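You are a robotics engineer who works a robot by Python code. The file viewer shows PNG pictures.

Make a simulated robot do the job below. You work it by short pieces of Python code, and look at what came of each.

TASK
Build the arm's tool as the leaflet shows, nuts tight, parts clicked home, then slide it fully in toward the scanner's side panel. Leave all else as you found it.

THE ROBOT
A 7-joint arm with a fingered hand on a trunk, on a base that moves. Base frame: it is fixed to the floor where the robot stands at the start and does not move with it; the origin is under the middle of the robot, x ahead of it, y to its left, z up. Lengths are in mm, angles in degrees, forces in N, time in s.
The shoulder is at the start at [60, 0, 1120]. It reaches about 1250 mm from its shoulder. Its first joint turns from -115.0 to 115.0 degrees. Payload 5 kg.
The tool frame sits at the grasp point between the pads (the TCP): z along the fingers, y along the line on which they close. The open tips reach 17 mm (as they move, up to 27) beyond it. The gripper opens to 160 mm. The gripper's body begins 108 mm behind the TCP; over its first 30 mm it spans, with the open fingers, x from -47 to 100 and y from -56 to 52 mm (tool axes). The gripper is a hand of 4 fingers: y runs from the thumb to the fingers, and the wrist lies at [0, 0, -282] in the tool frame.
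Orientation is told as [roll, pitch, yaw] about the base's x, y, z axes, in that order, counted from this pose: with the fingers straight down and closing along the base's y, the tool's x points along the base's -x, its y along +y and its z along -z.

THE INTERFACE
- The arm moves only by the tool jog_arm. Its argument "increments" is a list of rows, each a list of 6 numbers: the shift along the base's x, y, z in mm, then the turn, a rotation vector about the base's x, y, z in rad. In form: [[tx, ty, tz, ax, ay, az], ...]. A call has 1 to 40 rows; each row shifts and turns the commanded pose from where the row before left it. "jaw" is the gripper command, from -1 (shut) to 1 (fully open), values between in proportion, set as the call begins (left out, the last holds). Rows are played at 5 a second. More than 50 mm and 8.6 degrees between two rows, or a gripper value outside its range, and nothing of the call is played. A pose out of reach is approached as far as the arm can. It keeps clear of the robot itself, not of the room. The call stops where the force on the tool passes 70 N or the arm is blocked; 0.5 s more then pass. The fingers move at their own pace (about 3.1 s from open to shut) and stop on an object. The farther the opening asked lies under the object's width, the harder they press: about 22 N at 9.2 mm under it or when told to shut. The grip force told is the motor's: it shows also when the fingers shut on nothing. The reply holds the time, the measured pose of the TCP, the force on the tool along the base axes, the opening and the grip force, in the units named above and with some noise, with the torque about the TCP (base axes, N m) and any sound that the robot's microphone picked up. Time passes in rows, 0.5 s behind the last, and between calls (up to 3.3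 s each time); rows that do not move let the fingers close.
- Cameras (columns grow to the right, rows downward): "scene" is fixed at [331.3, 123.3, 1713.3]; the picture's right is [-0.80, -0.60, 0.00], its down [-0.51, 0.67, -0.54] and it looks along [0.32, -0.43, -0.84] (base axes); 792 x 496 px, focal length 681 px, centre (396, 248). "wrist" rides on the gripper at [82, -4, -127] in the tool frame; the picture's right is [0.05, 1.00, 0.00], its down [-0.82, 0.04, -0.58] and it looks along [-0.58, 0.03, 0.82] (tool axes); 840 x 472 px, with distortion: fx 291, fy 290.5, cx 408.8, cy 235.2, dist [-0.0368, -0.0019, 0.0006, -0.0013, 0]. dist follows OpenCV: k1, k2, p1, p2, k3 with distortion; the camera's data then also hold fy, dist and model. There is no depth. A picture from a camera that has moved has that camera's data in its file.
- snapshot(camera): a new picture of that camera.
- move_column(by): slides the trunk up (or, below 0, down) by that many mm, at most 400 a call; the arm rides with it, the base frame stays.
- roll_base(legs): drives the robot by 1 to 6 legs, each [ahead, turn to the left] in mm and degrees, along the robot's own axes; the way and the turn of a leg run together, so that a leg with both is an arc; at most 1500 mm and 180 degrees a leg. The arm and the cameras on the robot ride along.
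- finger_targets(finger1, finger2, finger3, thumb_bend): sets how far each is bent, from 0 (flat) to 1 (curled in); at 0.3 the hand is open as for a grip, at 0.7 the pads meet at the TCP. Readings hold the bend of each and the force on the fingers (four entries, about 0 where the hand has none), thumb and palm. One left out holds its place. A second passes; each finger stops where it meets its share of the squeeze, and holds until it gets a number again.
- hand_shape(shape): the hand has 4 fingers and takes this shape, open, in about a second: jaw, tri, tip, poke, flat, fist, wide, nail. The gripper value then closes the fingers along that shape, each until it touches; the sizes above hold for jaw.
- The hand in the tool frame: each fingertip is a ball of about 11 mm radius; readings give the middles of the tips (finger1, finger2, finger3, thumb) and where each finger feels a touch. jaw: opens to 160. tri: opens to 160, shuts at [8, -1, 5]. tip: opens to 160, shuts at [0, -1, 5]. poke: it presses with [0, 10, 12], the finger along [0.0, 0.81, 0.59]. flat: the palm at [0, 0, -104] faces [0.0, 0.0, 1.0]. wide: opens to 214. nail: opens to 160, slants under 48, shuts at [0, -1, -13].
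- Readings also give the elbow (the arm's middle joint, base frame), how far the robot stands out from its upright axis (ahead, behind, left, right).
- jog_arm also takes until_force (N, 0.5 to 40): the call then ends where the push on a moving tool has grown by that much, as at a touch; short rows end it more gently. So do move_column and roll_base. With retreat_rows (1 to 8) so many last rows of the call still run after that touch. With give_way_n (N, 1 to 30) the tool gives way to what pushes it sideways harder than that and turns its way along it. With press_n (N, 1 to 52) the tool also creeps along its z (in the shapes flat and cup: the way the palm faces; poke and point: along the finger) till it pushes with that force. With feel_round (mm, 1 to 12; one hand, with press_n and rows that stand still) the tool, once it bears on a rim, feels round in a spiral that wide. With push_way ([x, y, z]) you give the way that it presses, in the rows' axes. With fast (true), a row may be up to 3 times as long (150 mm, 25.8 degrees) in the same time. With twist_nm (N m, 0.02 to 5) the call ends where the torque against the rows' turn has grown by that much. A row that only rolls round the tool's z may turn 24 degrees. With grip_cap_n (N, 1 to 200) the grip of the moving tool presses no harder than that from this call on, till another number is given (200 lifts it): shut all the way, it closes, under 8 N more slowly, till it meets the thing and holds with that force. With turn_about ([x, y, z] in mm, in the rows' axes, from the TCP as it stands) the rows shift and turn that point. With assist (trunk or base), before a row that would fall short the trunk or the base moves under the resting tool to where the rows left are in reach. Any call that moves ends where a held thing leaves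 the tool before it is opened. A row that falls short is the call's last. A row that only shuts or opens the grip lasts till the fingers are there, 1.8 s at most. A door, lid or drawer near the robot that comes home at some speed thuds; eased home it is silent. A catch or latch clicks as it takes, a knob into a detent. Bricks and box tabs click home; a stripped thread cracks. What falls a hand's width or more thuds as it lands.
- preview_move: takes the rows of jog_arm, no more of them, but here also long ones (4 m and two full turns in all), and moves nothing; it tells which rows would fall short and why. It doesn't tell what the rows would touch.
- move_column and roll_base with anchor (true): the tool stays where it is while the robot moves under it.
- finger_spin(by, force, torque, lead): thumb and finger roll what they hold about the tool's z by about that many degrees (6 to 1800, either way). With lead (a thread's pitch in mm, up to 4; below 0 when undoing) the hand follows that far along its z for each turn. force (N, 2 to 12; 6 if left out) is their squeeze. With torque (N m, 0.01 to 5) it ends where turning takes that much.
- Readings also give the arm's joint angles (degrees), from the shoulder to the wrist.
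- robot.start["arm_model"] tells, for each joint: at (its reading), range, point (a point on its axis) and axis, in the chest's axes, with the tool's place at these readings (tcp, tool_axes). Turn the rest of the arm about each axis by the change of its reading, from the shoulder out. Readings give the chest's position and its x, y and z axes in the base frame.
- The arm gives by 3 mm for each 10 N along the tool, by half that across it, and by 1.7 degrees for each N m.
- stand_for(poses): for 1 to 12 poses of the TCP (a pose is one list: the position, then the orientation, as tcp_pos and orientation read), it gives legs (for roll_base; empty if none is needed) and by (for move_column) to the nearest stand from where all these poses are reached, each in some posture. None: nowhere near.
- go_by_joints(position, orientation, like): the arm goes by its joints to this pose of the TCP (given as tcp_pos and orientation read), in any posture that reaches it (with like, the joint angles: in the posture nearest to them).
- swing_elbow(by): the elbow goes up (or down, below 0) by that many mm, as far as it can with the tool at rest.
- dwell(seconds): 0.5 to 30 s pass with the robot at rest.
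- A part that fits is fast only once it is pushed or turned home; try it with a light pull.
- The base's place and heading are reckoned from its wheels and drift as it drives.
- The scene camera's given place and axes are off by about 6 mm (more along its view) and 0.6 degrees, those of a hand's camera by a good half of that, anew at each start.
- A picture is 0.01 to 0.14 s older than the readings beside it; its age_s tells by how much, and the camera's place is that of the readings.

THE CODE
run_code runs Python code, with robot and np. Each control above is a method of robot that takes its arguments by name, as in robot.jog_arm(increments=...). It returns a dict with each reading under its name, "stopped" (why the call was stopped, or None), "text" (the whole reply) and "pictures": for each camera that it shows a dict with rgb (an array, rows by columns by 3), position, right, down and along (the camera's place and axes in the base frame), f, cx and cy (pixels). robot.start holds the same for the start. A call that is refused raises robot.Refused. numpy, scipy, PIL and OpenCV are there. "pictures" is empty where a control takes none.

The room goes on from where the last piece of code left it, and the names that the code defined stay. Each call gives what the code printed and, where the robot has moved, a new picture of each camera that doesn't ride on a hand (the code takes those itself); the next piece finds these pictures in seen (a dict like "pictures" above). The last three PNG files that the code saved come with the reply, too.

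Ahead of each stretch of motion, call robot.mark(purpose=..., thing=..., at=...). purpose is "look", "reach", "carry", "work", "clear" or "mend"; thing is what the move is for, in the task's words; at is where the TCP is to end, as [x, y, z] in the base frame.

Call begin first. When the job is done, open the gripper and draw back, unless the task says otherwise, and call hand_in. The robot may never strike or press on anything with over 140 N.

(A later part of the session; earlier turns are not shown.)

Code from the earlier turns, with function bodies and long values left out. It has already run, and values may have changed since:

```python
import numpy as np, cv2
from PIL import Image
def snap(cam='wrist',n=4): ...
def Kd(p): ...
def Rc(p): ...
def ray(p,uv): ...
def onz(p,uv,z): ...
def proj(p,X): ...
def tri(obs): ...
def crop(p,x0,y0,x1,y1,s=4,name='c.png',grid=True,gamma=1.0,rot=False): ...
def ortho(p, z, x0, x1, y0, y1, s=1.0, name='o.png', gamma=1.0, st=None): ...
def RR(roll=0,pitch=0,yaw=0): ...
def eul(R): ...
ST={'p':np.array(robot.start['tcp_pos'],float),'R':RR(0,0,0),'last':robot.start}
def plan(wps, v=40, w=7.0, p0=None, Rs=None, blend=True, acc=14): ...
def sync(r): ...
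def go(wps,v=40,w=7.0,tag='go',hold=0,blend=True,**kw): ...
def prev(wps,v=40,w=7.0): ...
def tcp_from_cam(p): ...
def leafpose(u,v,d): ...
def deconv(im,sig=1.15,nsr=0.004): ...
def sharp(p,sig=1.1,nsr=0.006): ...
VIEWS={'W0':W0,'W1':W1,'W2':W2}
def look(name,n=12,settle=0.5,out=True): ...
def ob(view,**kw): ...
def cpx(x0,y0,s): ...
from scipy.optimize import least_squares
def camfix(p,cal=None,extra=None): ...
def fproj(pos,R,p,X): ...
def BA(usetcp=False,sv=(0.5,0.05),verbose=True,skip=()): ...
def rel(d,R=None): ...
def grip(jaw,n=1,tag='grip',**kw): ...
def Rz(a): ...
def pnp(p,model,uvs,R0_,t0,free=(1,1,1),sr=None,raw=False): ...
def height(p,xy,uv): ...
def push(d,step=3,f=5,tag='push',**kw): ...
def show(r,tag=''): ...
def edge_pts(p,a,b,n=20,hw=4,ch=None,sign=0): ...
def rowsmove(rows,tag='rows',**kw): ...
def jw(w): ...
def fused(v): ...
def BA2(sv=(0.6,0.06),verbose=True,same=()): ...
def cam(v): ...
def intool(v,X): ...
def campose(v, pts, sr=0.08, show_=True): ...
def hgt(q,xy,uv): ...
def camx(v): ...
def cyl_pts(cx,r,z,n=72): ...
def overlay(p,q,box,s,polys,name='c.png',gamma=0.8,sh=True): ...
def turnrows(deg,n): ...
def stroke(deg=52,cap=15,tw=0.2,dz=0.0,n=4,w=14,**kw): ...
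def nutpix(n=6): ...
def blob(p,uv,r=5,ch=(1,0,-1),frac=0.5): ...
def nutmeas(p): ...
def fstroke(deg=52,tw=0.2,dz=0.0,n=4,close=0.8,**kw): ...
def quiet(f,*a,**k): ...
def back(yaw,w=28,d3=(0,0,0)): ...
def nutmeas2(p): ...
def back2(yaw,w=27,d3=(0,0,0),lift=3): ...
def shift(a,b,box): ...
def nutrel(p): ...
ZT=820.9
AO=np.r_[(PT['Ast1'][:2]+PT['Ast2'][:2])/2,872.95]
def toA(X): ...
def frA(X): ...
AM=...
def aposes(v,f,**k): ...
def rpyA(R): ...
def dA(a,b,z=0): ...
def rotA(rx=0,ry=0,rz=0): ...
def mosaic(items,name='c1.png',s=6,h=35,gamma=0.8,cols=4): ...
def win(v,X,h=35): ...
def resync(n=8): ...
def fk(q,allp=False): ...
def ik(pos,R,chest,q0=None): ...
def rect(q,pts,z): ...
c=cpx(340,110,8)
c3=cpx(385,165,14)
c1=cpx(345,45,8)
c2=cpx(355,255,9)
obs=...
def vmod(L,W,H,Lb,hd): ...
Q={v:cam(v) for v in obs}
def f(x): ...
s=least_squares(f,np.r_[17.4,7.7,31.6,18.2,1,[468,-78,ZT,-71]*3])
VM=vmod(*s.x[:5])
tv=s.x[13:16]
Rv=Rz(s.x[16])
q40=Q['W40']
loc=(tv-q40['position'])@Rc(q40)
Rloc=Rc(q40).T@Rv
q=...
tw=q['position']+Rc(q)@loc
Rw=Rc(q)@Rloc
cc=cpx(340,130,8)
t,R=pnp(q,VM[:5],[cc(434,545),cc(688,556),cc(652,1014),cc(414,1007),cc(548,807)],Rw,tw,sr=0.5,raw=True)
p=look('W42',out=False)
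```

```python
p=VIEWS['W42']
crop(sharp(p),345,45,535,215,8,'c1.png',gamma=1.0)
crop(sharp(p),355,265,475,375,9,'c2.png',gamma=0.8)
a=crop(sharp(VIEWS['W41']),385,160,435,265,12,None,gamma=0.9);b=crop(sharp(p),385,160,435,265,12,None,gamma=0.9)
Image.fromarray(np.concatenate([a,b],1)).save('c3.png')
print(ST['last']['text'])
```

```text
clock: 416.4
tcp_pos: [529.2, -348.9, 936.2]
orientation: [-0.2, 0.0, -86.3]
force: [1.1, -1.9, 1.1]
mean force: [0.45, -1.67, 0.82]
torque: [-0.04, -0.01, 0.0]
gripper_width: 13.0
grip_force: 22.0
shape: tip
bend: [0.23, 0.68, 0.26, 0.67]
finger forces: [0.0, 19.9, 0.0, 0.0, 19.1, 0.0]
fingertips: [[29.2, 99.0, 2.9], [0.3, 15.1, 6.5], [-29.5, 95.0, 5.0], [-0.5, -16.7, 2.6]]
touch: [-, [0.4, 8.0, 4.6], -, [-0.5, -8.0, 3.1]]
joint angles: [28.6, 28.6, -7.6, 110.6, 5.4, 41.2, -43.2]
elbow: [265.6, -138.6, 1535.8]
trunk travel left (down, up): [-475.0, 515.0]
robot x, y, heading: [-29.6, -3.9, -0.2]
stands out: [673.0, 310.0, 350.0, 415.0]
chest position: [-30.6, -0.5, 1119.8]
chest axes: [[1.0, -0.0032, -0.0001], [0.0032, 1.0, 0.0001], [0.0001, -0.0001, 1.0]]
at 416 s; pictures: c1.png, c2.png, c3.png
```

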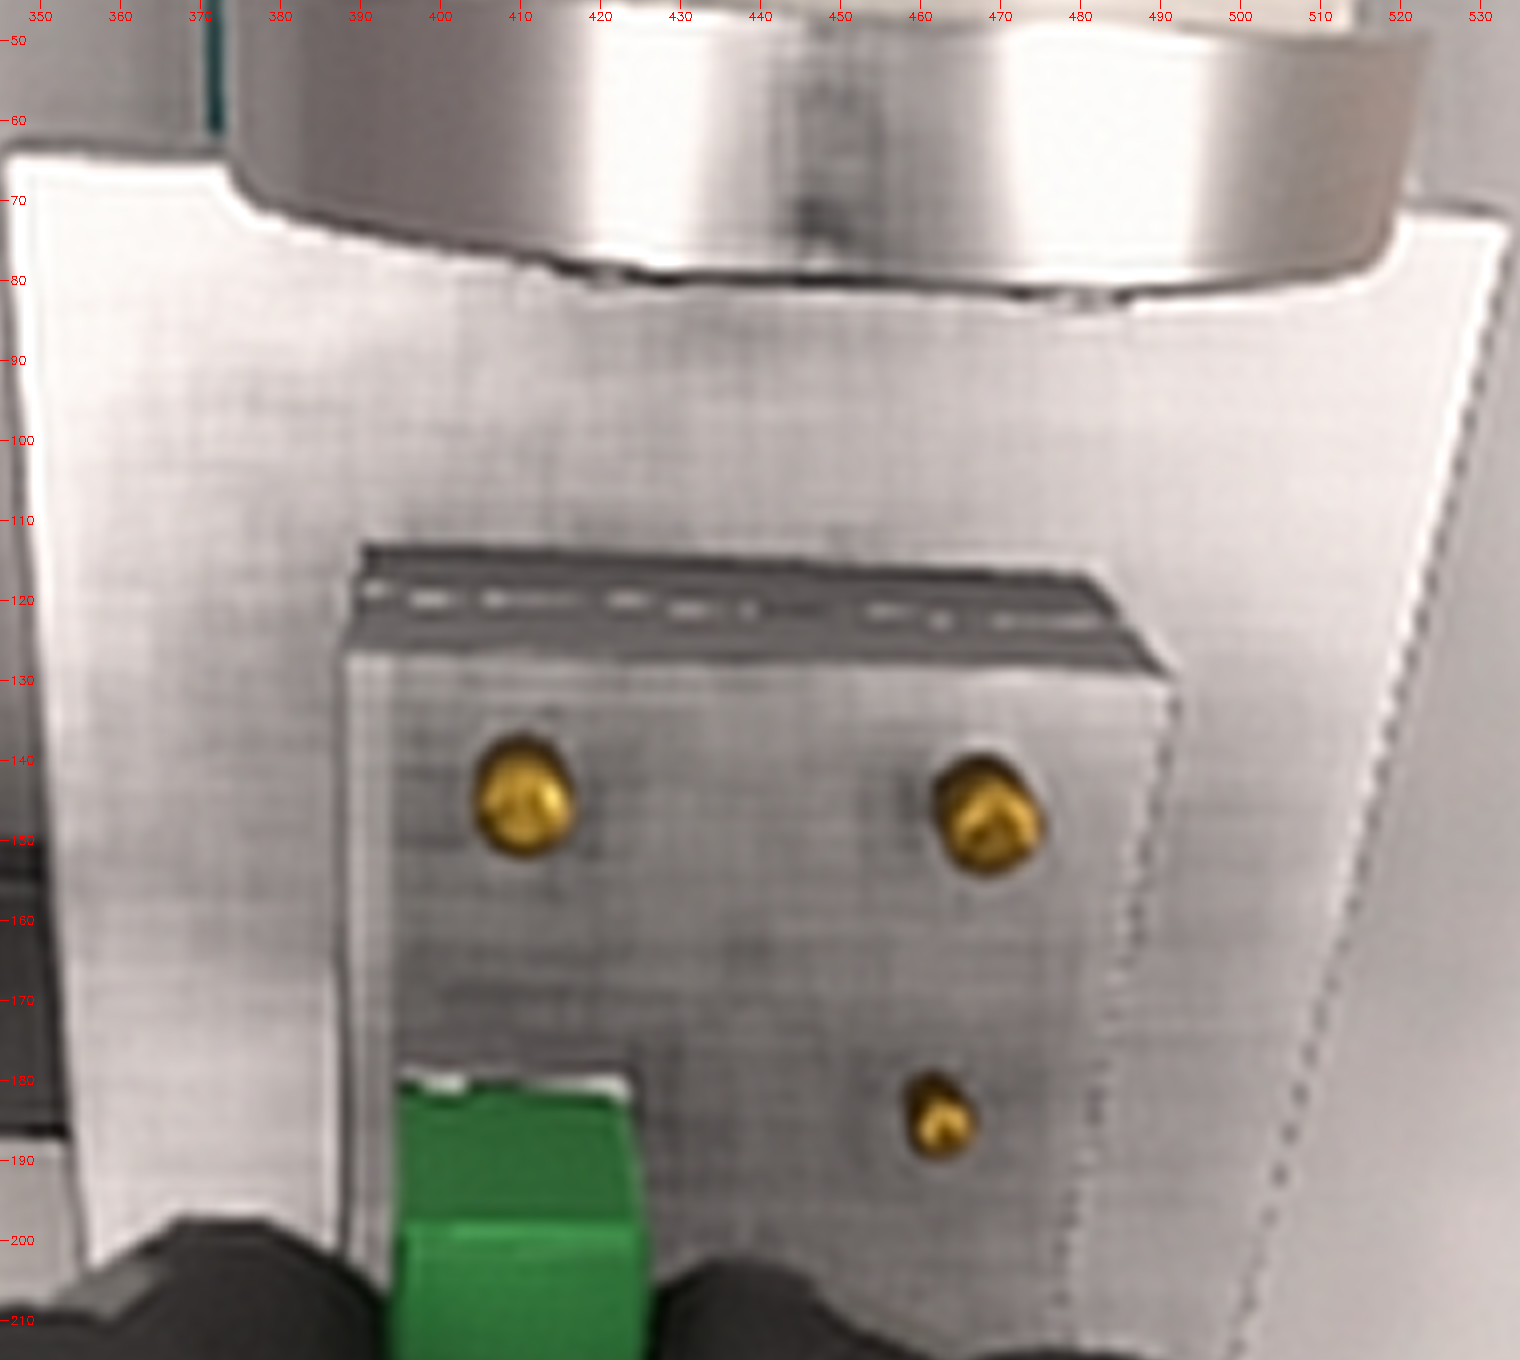

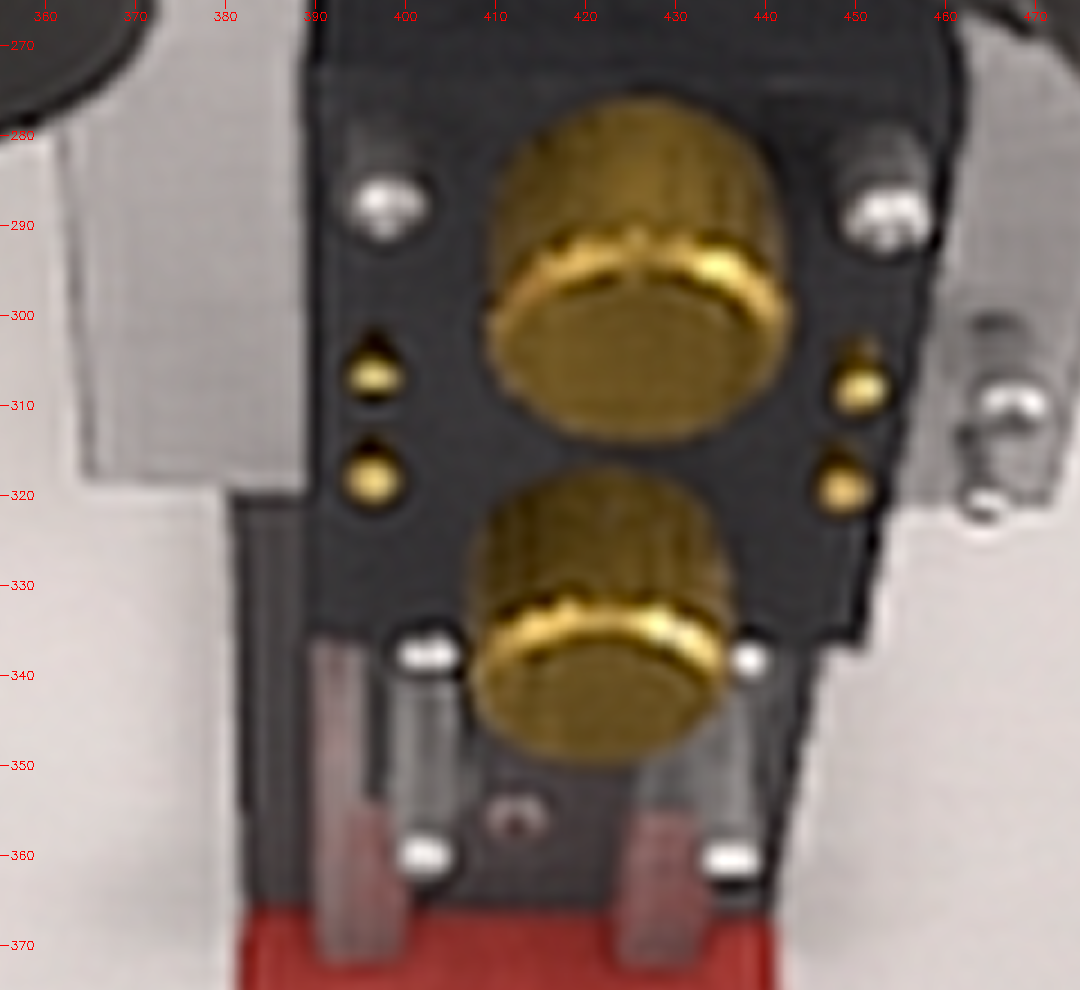

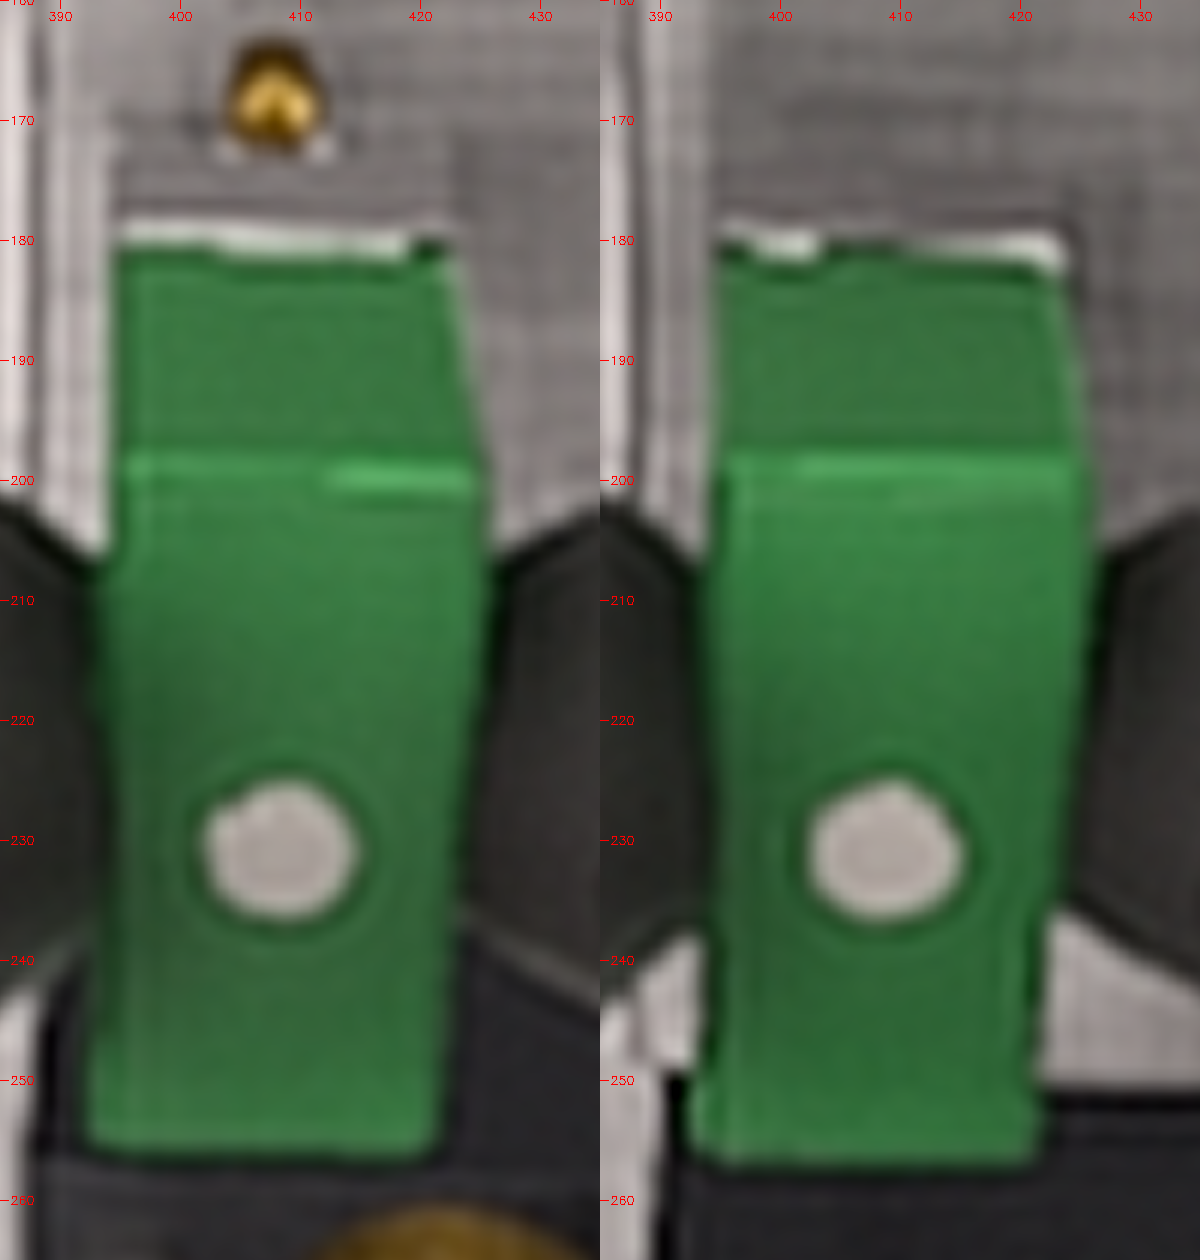

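```python
c1=cpx(345,45,8);c2=cpx(355,265,9)
q2=aposes('W42',{'m_sL':c1(524,807),'m_sR':c1(993,825),'m_v1R':c1(942,1127),'m_cRL':c1(345,650),'m_cRR':c1(1180,678),
 'hL':c2(386,205),'hR':c2(887,216),'s1L':c2(373,376),'s2L':c2(372,482),'s1R':c2(861,389),'s2R':c2(842,492),'jL1':c2(425,856),'jR1':c2(730,861),'pA':c2(1013,406),'cFL':c2(85,480),'cFR':c2(1053,506),'cRL':c1(2,152),'cRR':c1(1512,226)})
tw=q2['position']+Rc(q2)@loc;Rw=Rc(q2)@Rloc
print('valve A',toA(tw),rpyA(Rw))
for k,u in {'m_sL':c1(524,807),'m_sR':c1(993,825),'m_v1R':c1(942,1127)}.items(): print(k,toA(onz(q2,u,AO[2]+AM[k][2])))
```

```text
campose W42 [ 0.68 -0.91  0.88  0.2  -0.06  0.03] T [ 530.45 -350.35  936.88] res [0.4 0.5 1.  0.7 0.6 0.5 0.5 0.4 1.  0.4 0.8 1.  0.6 0.1 1.  1.1 0.8 0.8]
valve A [-103.58  -16.     35.47] [0.18 0.28 0.39]
m_sL [-137.3   -15.96   36.2 ]
m_sR [-137.38   15.82   36.2 ]
m_v1R [-114.42   15.69   35.3 ]
at 416 s; pictures: none, as the robot has not moved
```

```python
def raw(ds,hold=2,tag='raw',**kw):
    rows=[list(map(float,d))+[0.,0.,0.] for d in ds]+[[0.]*6]*hold
    r=robot.jog_arm(increments=rows,**kw); show(r,tag)
    if not r['stopped']: ST['p']=ST['p']+np.sum(ds,0)
    return r
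r=raw([dA(0.6,0,0)]+[(0,0,-1.5)]*4,hold=3)
```

```text
raw t 418.0 pos [529.8, -349.5, 933.9] ori [-0.1, 0.0, -86.3] F [0.1, -0.1, 8.7] T [0.01, -0.02, -0.02] w 12.8 g 21.7
   >> mean force: [0.29, -0.09, 8.29] | touch: [-, [-0.5, 7.8, 6.0], -, [-0.2, -7.4, 2.7]]
at 418 s; pictures: scene
```

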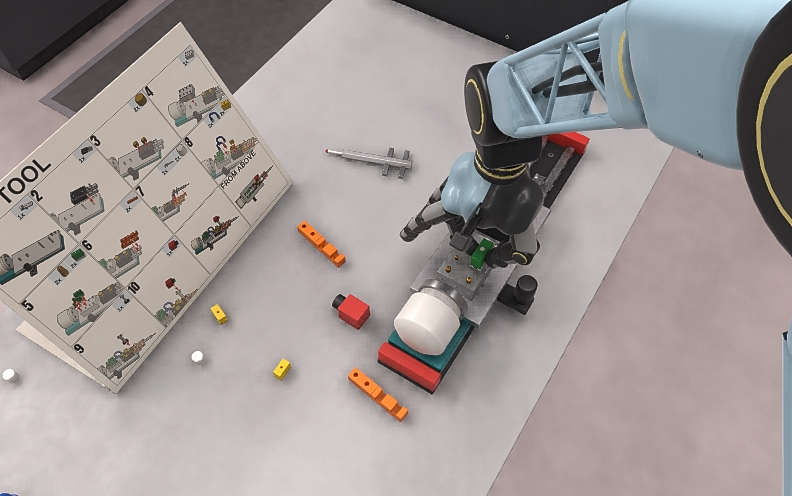

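```python
r=raw([(0,0,-1.5)]*3,hold=3)
print(r['text'][-300:])
p=look('W43',settle=0,out=False)
crop(sharp(p),340,130,500,290,8,'c1.png')
```

```text
raw t 419.3 pos [531.6, -349.7, 932.3] ori [0.0, 0.0, -86.3] F [0.8, 0.4, 9.0] T [0.04, -0.03, 0.0] w 13.3 g 22.0
   >> mean force: [0.68, 0.36, 9.57] | touch: [-, [0.8, 9.0, 5.5], -, [0.2, -6.5, 2.8]] | heard: snap
bout the tool's z of: [260.0, -190.0]
trunk travel left (down, up): [-475.0, 515.0]
robot x, y, heading: [-29.6, -3.9, -0.2]
stands out: [673.0, 310.0, 350.0, 416.0]
chest position: [-30.9, -0.2, 1119.8]
chest axes: [[1.0, -0.0031, 0.0002], [0.0031, 1.0, -0.0002], [-0.0002, 0.0002, 1.0]]
heard: snap
W43 tcp [531.6, -349.7, 932.3] [0.0, 0.0, -86.3] camtcp [ 531.39 -352.21  930.65] [ -0.06   0.27 -86.37] w 13.3 F [0.8, 0.4, 9.0]
at 419 s; pictures: scene, c1.png
```

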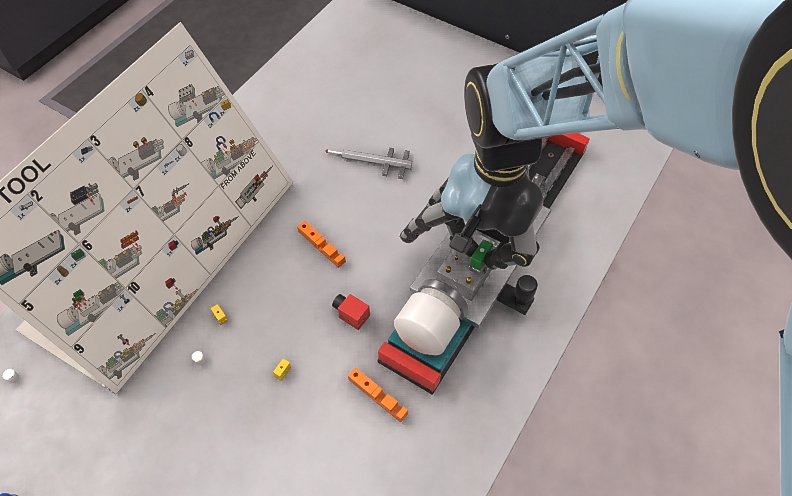

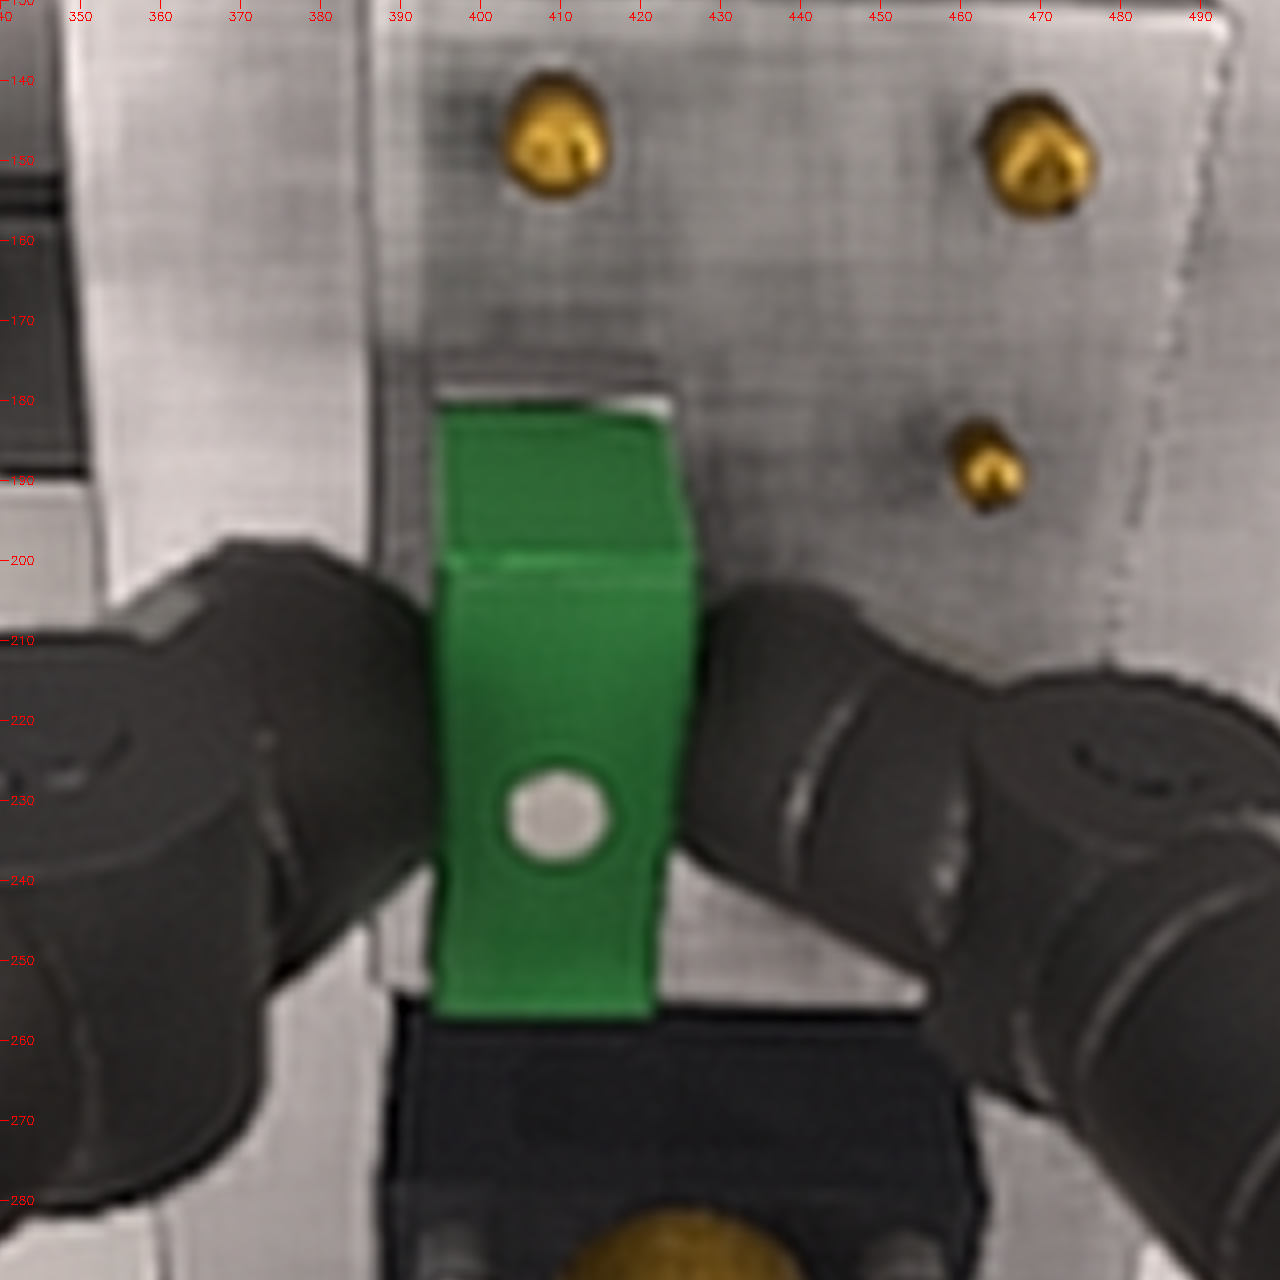

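```python
r=raw([(0,0,2.4)]*2,hold=3,tag='pull')
```

```text
pull t 420.4 pos [531.2, -349.6, 932.8] ori [0.0, 0.0, -86.3] F [3.2, -1.6, 0.8] T [0.03, -0.07, 0.01] w 13.4 g 22.0
   >> mean force: [3.37, -1.21, 0.46] | touch: [-, [0.3, 9.1, 4.8], -, [0.7, -7.7, 3.2]]
at 420 s; pictures: scene
```

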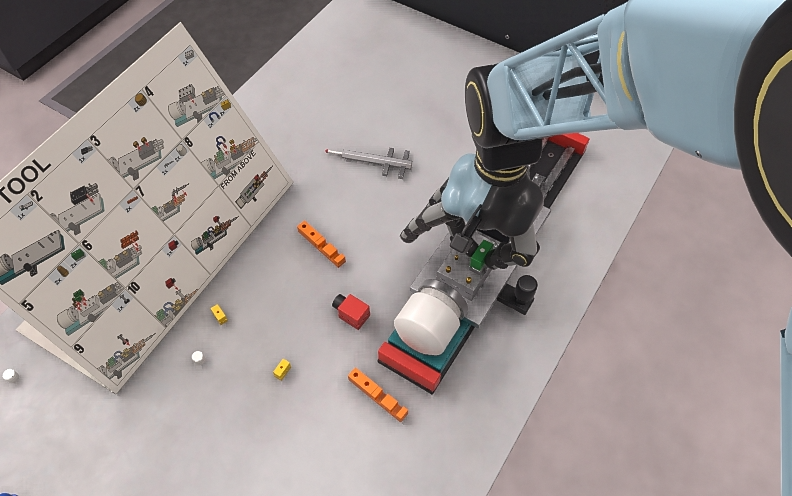

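```python
r=raw([(0.5,-0.2,1.3)],hold=3,tag='pull')
fz=r['mean force'][2]
if fz<-1.0:
    robot.mark(purpose='clear',thing='green valve',at=[530.5,-349,985])
    r=grip(jw(27),tag='open')
    print(ST['p'],eul(ST['R']))
    ST['R']=RR(-0.1,0.05,-86.3)
    r=go([rel((0,0,45))],v=30)
    p=look('W44',settle=0)
```

```text
pull t 421.3 pos [530.8, -350.4, 932.2] ori [-0.1, 0.0, -86.3] F [1.1, -0.4, -1.5] T [-0.01, -0.07, -0.02] w 13.3 g 22.1
   >> mean force: [1.63, -0.34, -2.02] | touch: [-, [0.2, 9.0, 4.7], -, [0.4, -8.0, 2.5]]
open t 422.8 pos [529.6, -350.7, 932.5] ori [-0.1, 0.0, -86.3] F [0.9, 0.3, -0.6] T [0.02, 0.0, -0.01] w 26.6 g 0.0
   >> mean force: [0.77, -0.08, -0.45]
   tips [[30.5, 122.9, -13.3], [0.2, 24.3, 6.1], [-29.4, 120.0, -11.1], [0.5, -25.8, 4.2]] ff [0.0, 0.0, 0.1, 0.0, 0.0, 0.0]
[ 530.5  -349.91  931.8 ] [  0.    0.  -86.3]
go t 423.9 pos [530.9, -349.6, 978.0] ori [-0.1, 0.0, -86.3] F [-0.2, 0.8, -0.4] T [-0.02, 0.0, 0.02] w 26.5 g 0.2
   err [0.4  0.31 1.2 ] q [28.3, 25.5, -7.9, 109.2, 4.7, 45.8, -42.6]
W44 tcp [530.9, -349.6, 978.0] [-0.1, 0.0, -86.3] camtcp [ 530.06 -350.64  977.27] [ -0.07   0.26 -86.39] w 26.5 F [-0.2, 0.8, -0.4]
at 424 s; pictures: scene, w.png
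```

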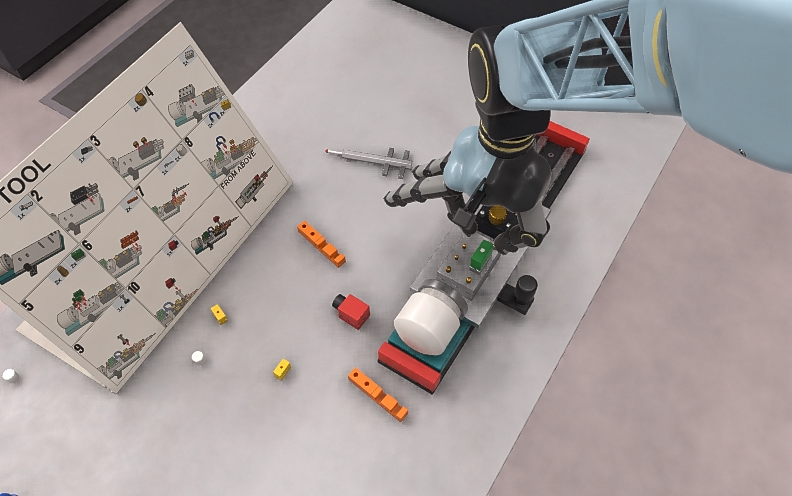

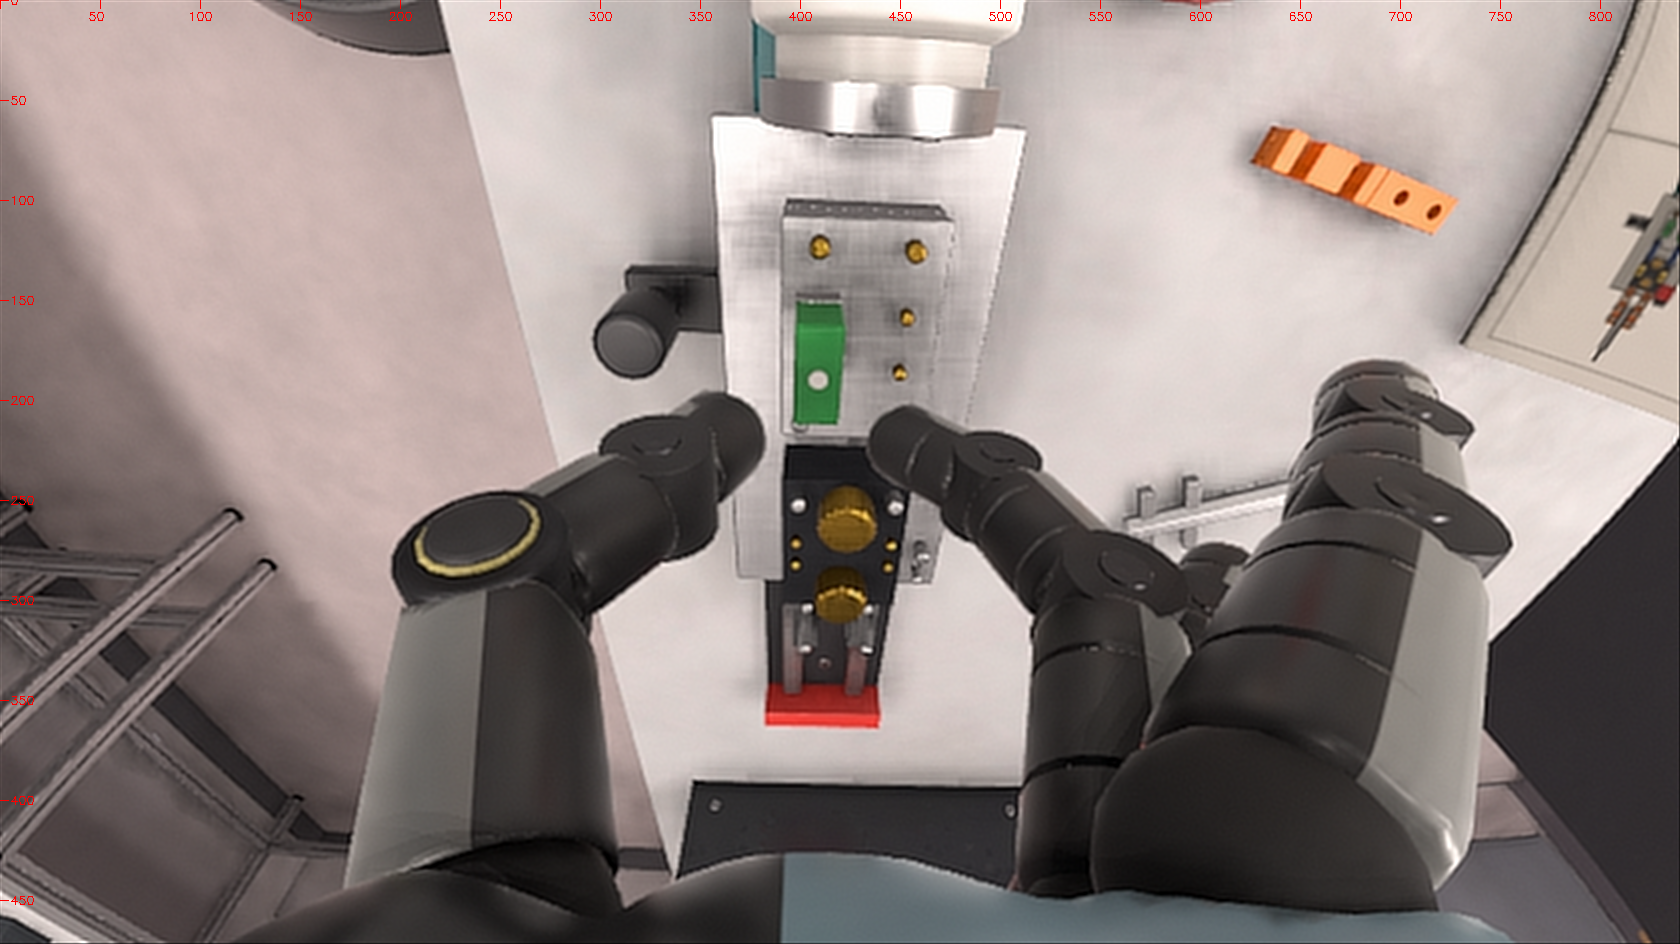

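```python
def onx(v,uv,x):
    q=cam(v);o,d=ray(q,uv);o=(o-q['T'])@q['TR'];d=d@q['TR'];return o+d*(x-o[0])/d[0]
for v,pts in [('W44',{'thDIP':(328,220),'thDIPl':(300,226),'thPIP':(238,267),'thPIPl':(196,284),'thPIPb':(225,247),'fDIP':(497,224),'fDIPr':(520,232),'fPIP':(563,283),'fPIPr':(593,298)}),('W38',{'thDIP':(319,220),'thDIPl':(290,226),'thPIP':(228,270),'thPIPl':(185,287),'fDIP':(501,226),'fPIP':(567,285)})]:
    for k,u in pts.items(): print(v,k,onx(v,u,12).round(1),onx(v,u,15).round(1))
    print(VIEWS[v]['read']['fingertips'])
# flange top
q=cam('W44');q1=cam('W14')
crop(sharp(VIEWS['W27']),0,0,420,236,4,'c1.png')
```

```text
W44 thDIP [ 12.  -36.7 -16.2] [ 15.  -35.3 -20.7]
W44 thDIPl [ 12.  -47.6 -22. ] [ 15.  -45.8 -26.3]
W44 thPIP [ 12.  -61.6 -49.7] [ 15.  -59.2 -52.9]
W44 thPIPl [ 12.  -71.5 -59. ] [ 15.  -68.7 -61.8]
W44 thPIPb [ 12.  -72.  -38.7] [ 15.  -69.2 -42.4]
W44 fDIP [ 12.   41.7 -12.7] [ 15.   39.9 -17.4]
W44 fDIPr [ 12.   51.  -18.6] [ 15.   48.8 -23. ]
W44 fPIP [ 12.   57.4 -50.9] [ 15.   54.9 -54.1]
W44 fPIPr [ 12.   65.4 -58. ] [ 15.   62.6 -60.8]
[[29.9, 124.4, -14.7], [0.2, 24.3, 6.1], [-29.7, 118.8, -9.7], [0.5, -25.8, 4.2]]
W38 thDIP [ 12.  -40.7 -16.5] [ 15.  -39.2 -21. ]
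W38 thDIPl [ 12.  -51.9 -22.3] [ 15.  -49.9 -26.6]
W38 thPIP [ 12.  -64.3 -51.5] [ 15.  -61.8 -54.6]
W38 thPIPl [ 12.  -74.3 -60.6] [ 15.  -71.4 -63.3]
W38 fDIP [ 12.   43.3 -14.3] [ 15.   41.4 -18.9]
W38 fPIP [ 12.   58.5 -51.9] [ 15.  56. -55.]
[[30.0, 124.3, -13.8], [-0.5, 25.3, 6.0], [-30.4, 120.2, -10.8], [0.0, -30.2, 3.8]]
at 424 s; pictures: c1.png
```

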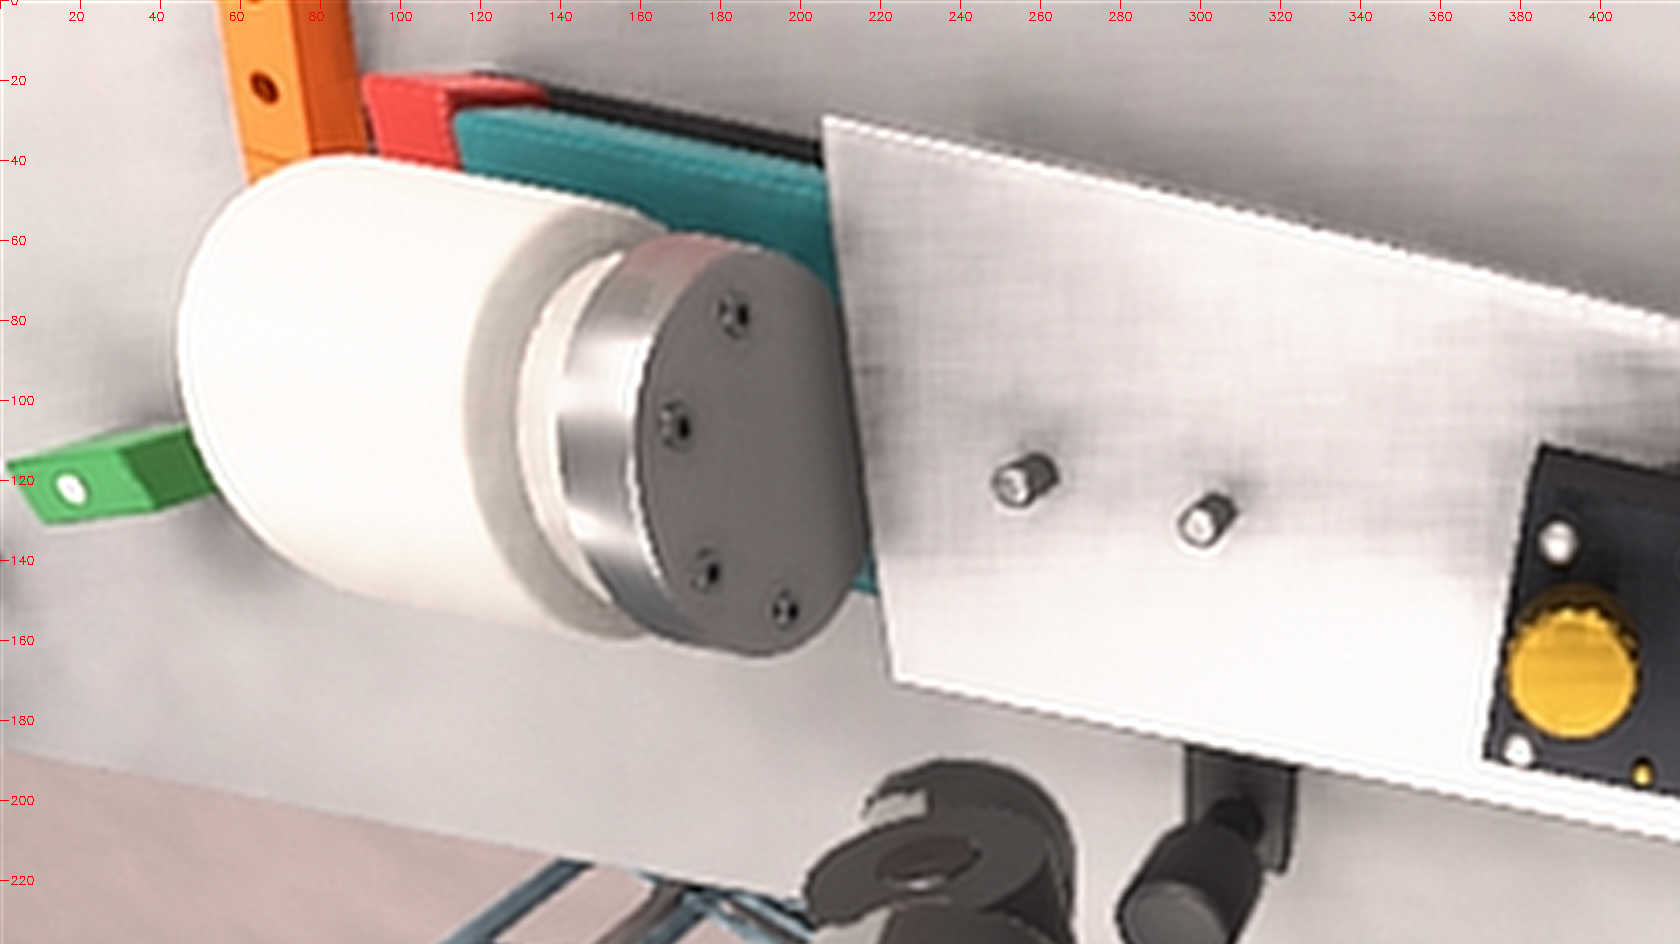

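```python
ST['p']=np.array([530.6,-349.9,977.3])
robot.mark(purpose='reach',thing='green valve',at=[540.3,113.5,851])
r=go([((531,-325,992),None),((536,-150,990),RR(0,0,-90)),((540.3,100,915),RR(0,0,-96.8)),((540.3,113.5,893),None)],v=42,jaw=jw(52),hold=1)
p=look('W45')
crop(sharp(p),340,130,480,260,8,'c1.png')
```

```text
go t 427.2 pos [539.5, 114.7, 893.2] ori [-0.1, 0.0, -96.7] F [0.0, 0.5, 0.0] T [0.05, -0.02, -0.01] w 50.8 g 0.1
   err [-0.8  1.2  0.2] q [-14.5, 25.6, -1.9, 124.2, 1.6, 30.4, 18.0]
W45 tcp [539.5, 114.8, 893.1] [-0.1, 0.0, -96.6] camtcp [540.77 113.31 891.83] [ -0.03   0.08 -96.66] w 50.8 F [0.0, 0.1, -0.6]
at 428 s; pictures: scene, w.png, c1.png
```

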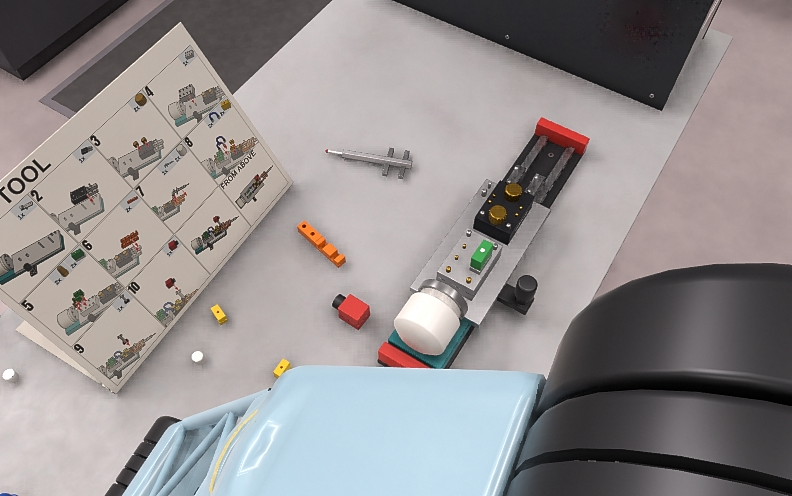

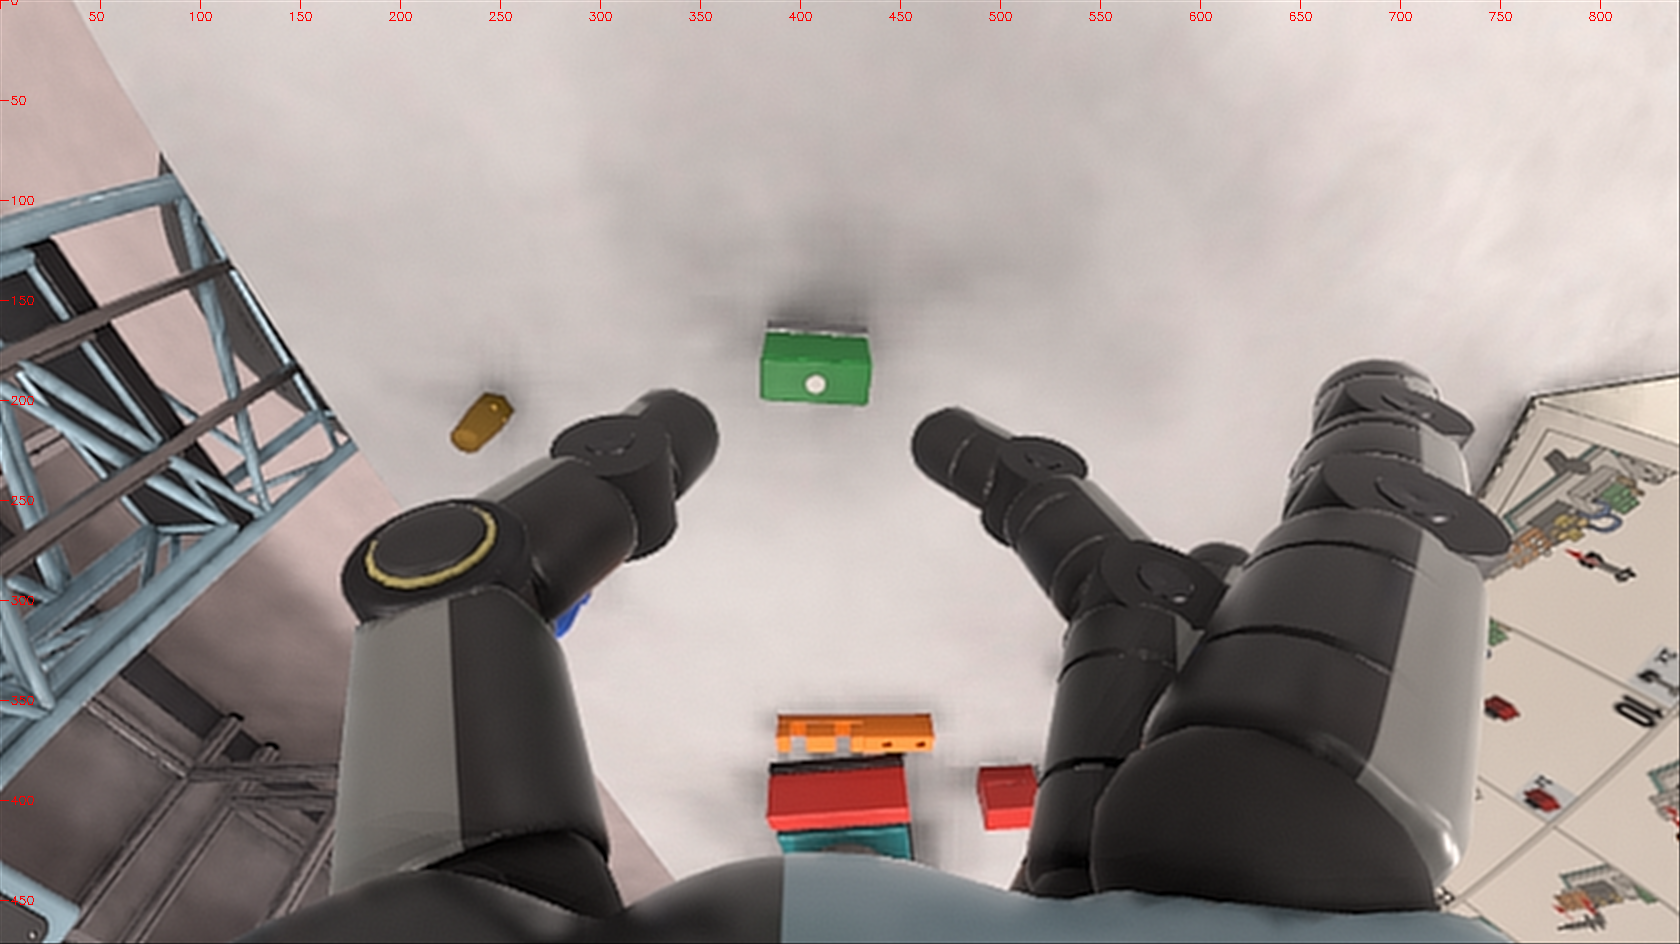

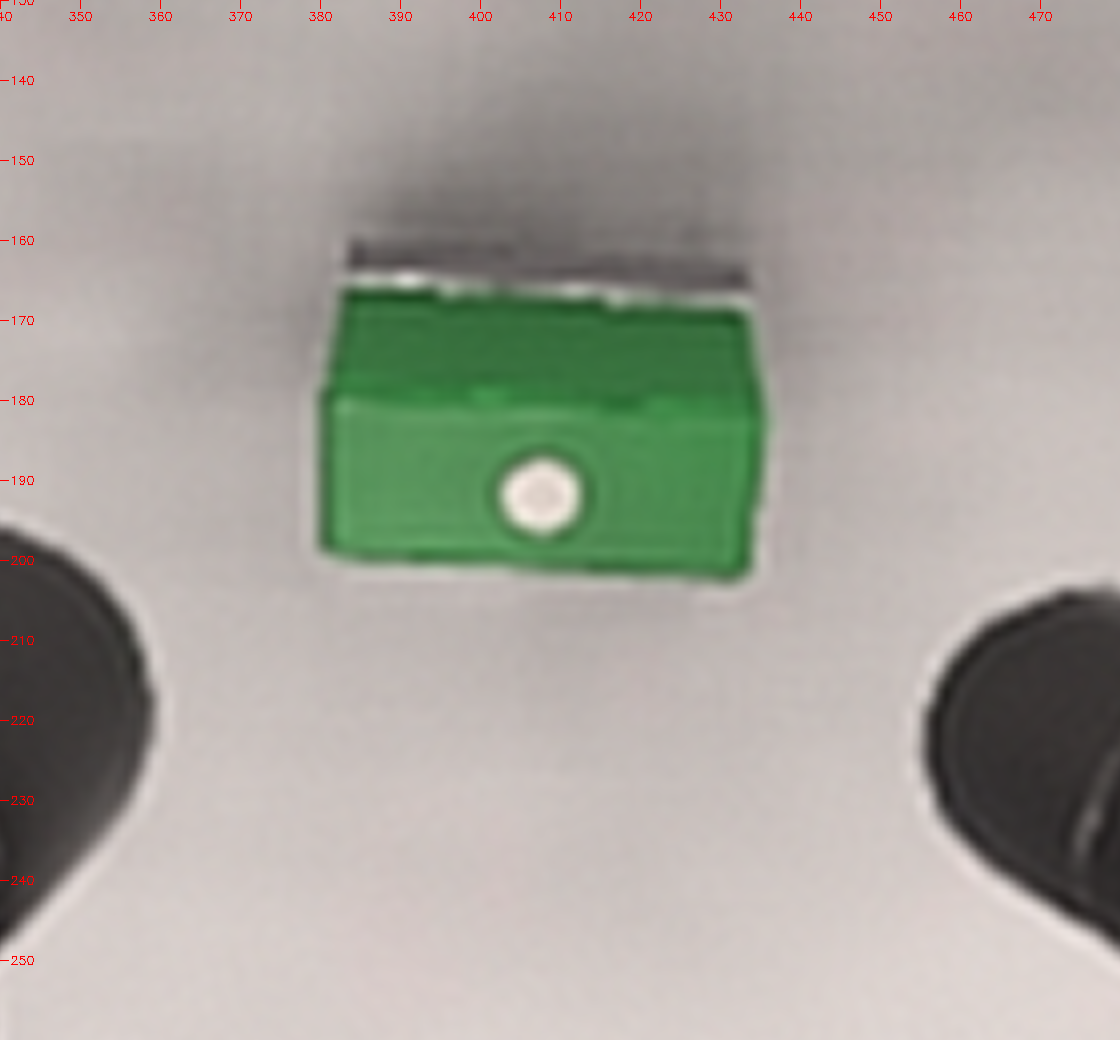

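```python
c=cpx(340,130,8);q=cam('W45')
P=rect(q,[c(320,396),c(318,556),c(751,584),c(768,417)],ZT+31)
print(onz(q,c(541,496),ZT+32.3), onz(q,c(347,238),ZT),onz(q,c(750,262),ZT),q['T'],eul(q['TR']))
ctr=P.mean(0);d=ctr-q['T'];print('in tool',d@q['TR'])
def aim(q,X,z,ty=-0.5,tx=0.0,dyaw=0.0):
    # commanded pose that brings world point X (as seen in q) to tool (tx,ty)
    R=Rz(dyaw)@ST['R']; d=np.array(X)-q['T']-R@np.array([tx,ty,0]); p=ST['p']+d; p[2]=z; return p,R
dd=(P[3]-P[0])+(P[2]-P[1]);dy=np.degrees(np.arctan2(dd[1],dd[0]))-90-eul(q['TR'])[2];print(dy)
pt,Rt=aim(q,ctr,850.8,dyaw=dy);print(pt,eul(Rt))
r=go([((pt[0],pt[1],876),Rt),(pt,None)],v=20,jaw=jw(47),hold=1)
r=grip(-1)
p=look('W46',out=False)
crop(sharp(p),340,160,480,270,10,'c1.png',gamma=0.8)
```

```text
centre [539.51 113.47 851.9 ] sides [14.3 35.7 15.1 35.2] head -6.98
[539.63 113.59 853.2 ] [522.66 123.73 820.9 ] [558.46 119.33 820.9 ] [540.07 114.13 893.03] [ -0.06   0.05 -96.64]
in tool [-0.76 -0.44 41.13]
-0.3427684240110409
[540.23 112.78 850.8 ] [  0.     0.   -97.14]
go t 428.7 pos [540.1, 113.4, 850.4] ori [-0.2, 0.0, -96.6] F [0.0, -0.2, 0.6] T [0.03, 0.01, 0.02] w 48.2 g 0.1
   err [-0.13  0.62 -0.4 ] q [-14.0, 30.1, -1.6, 124.5, 2.0, 25.6, 17.5]
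grip t 430.4 pos [540.1, 113.5, 850.6] ori [-0.1, 0.0, -97.3] F [0.6, -0.4, -0.6] T [-0.03, -0.03, 0.0] w 33.5 g 22.0
   >> mean force: [-0.01, 0.2, 0.06] | touch: [-, [-0.5, 17.6, 4.6], -, [0.3, -18.0, 3.3]]
   tips [[30.0, 110.3, -2.8], [-0.4, 25.0, 4.7], [-30.8, 109.2, -3.0], [0.0, -26.9, 3.1]] ff [0.0, 18.8, 0.0, 0.0, 18.8, 0.0]
W46 tcp [540.1, 113.5, 850.6] [-0.1, 0.0, -97.3] camtcp [542.2  112.33 850.39] [ -0.06   0.11 -97.23] w 33.5 F [0.9, -0.4, 0.6]
at 431 s; pictures: scene, c1.png
```

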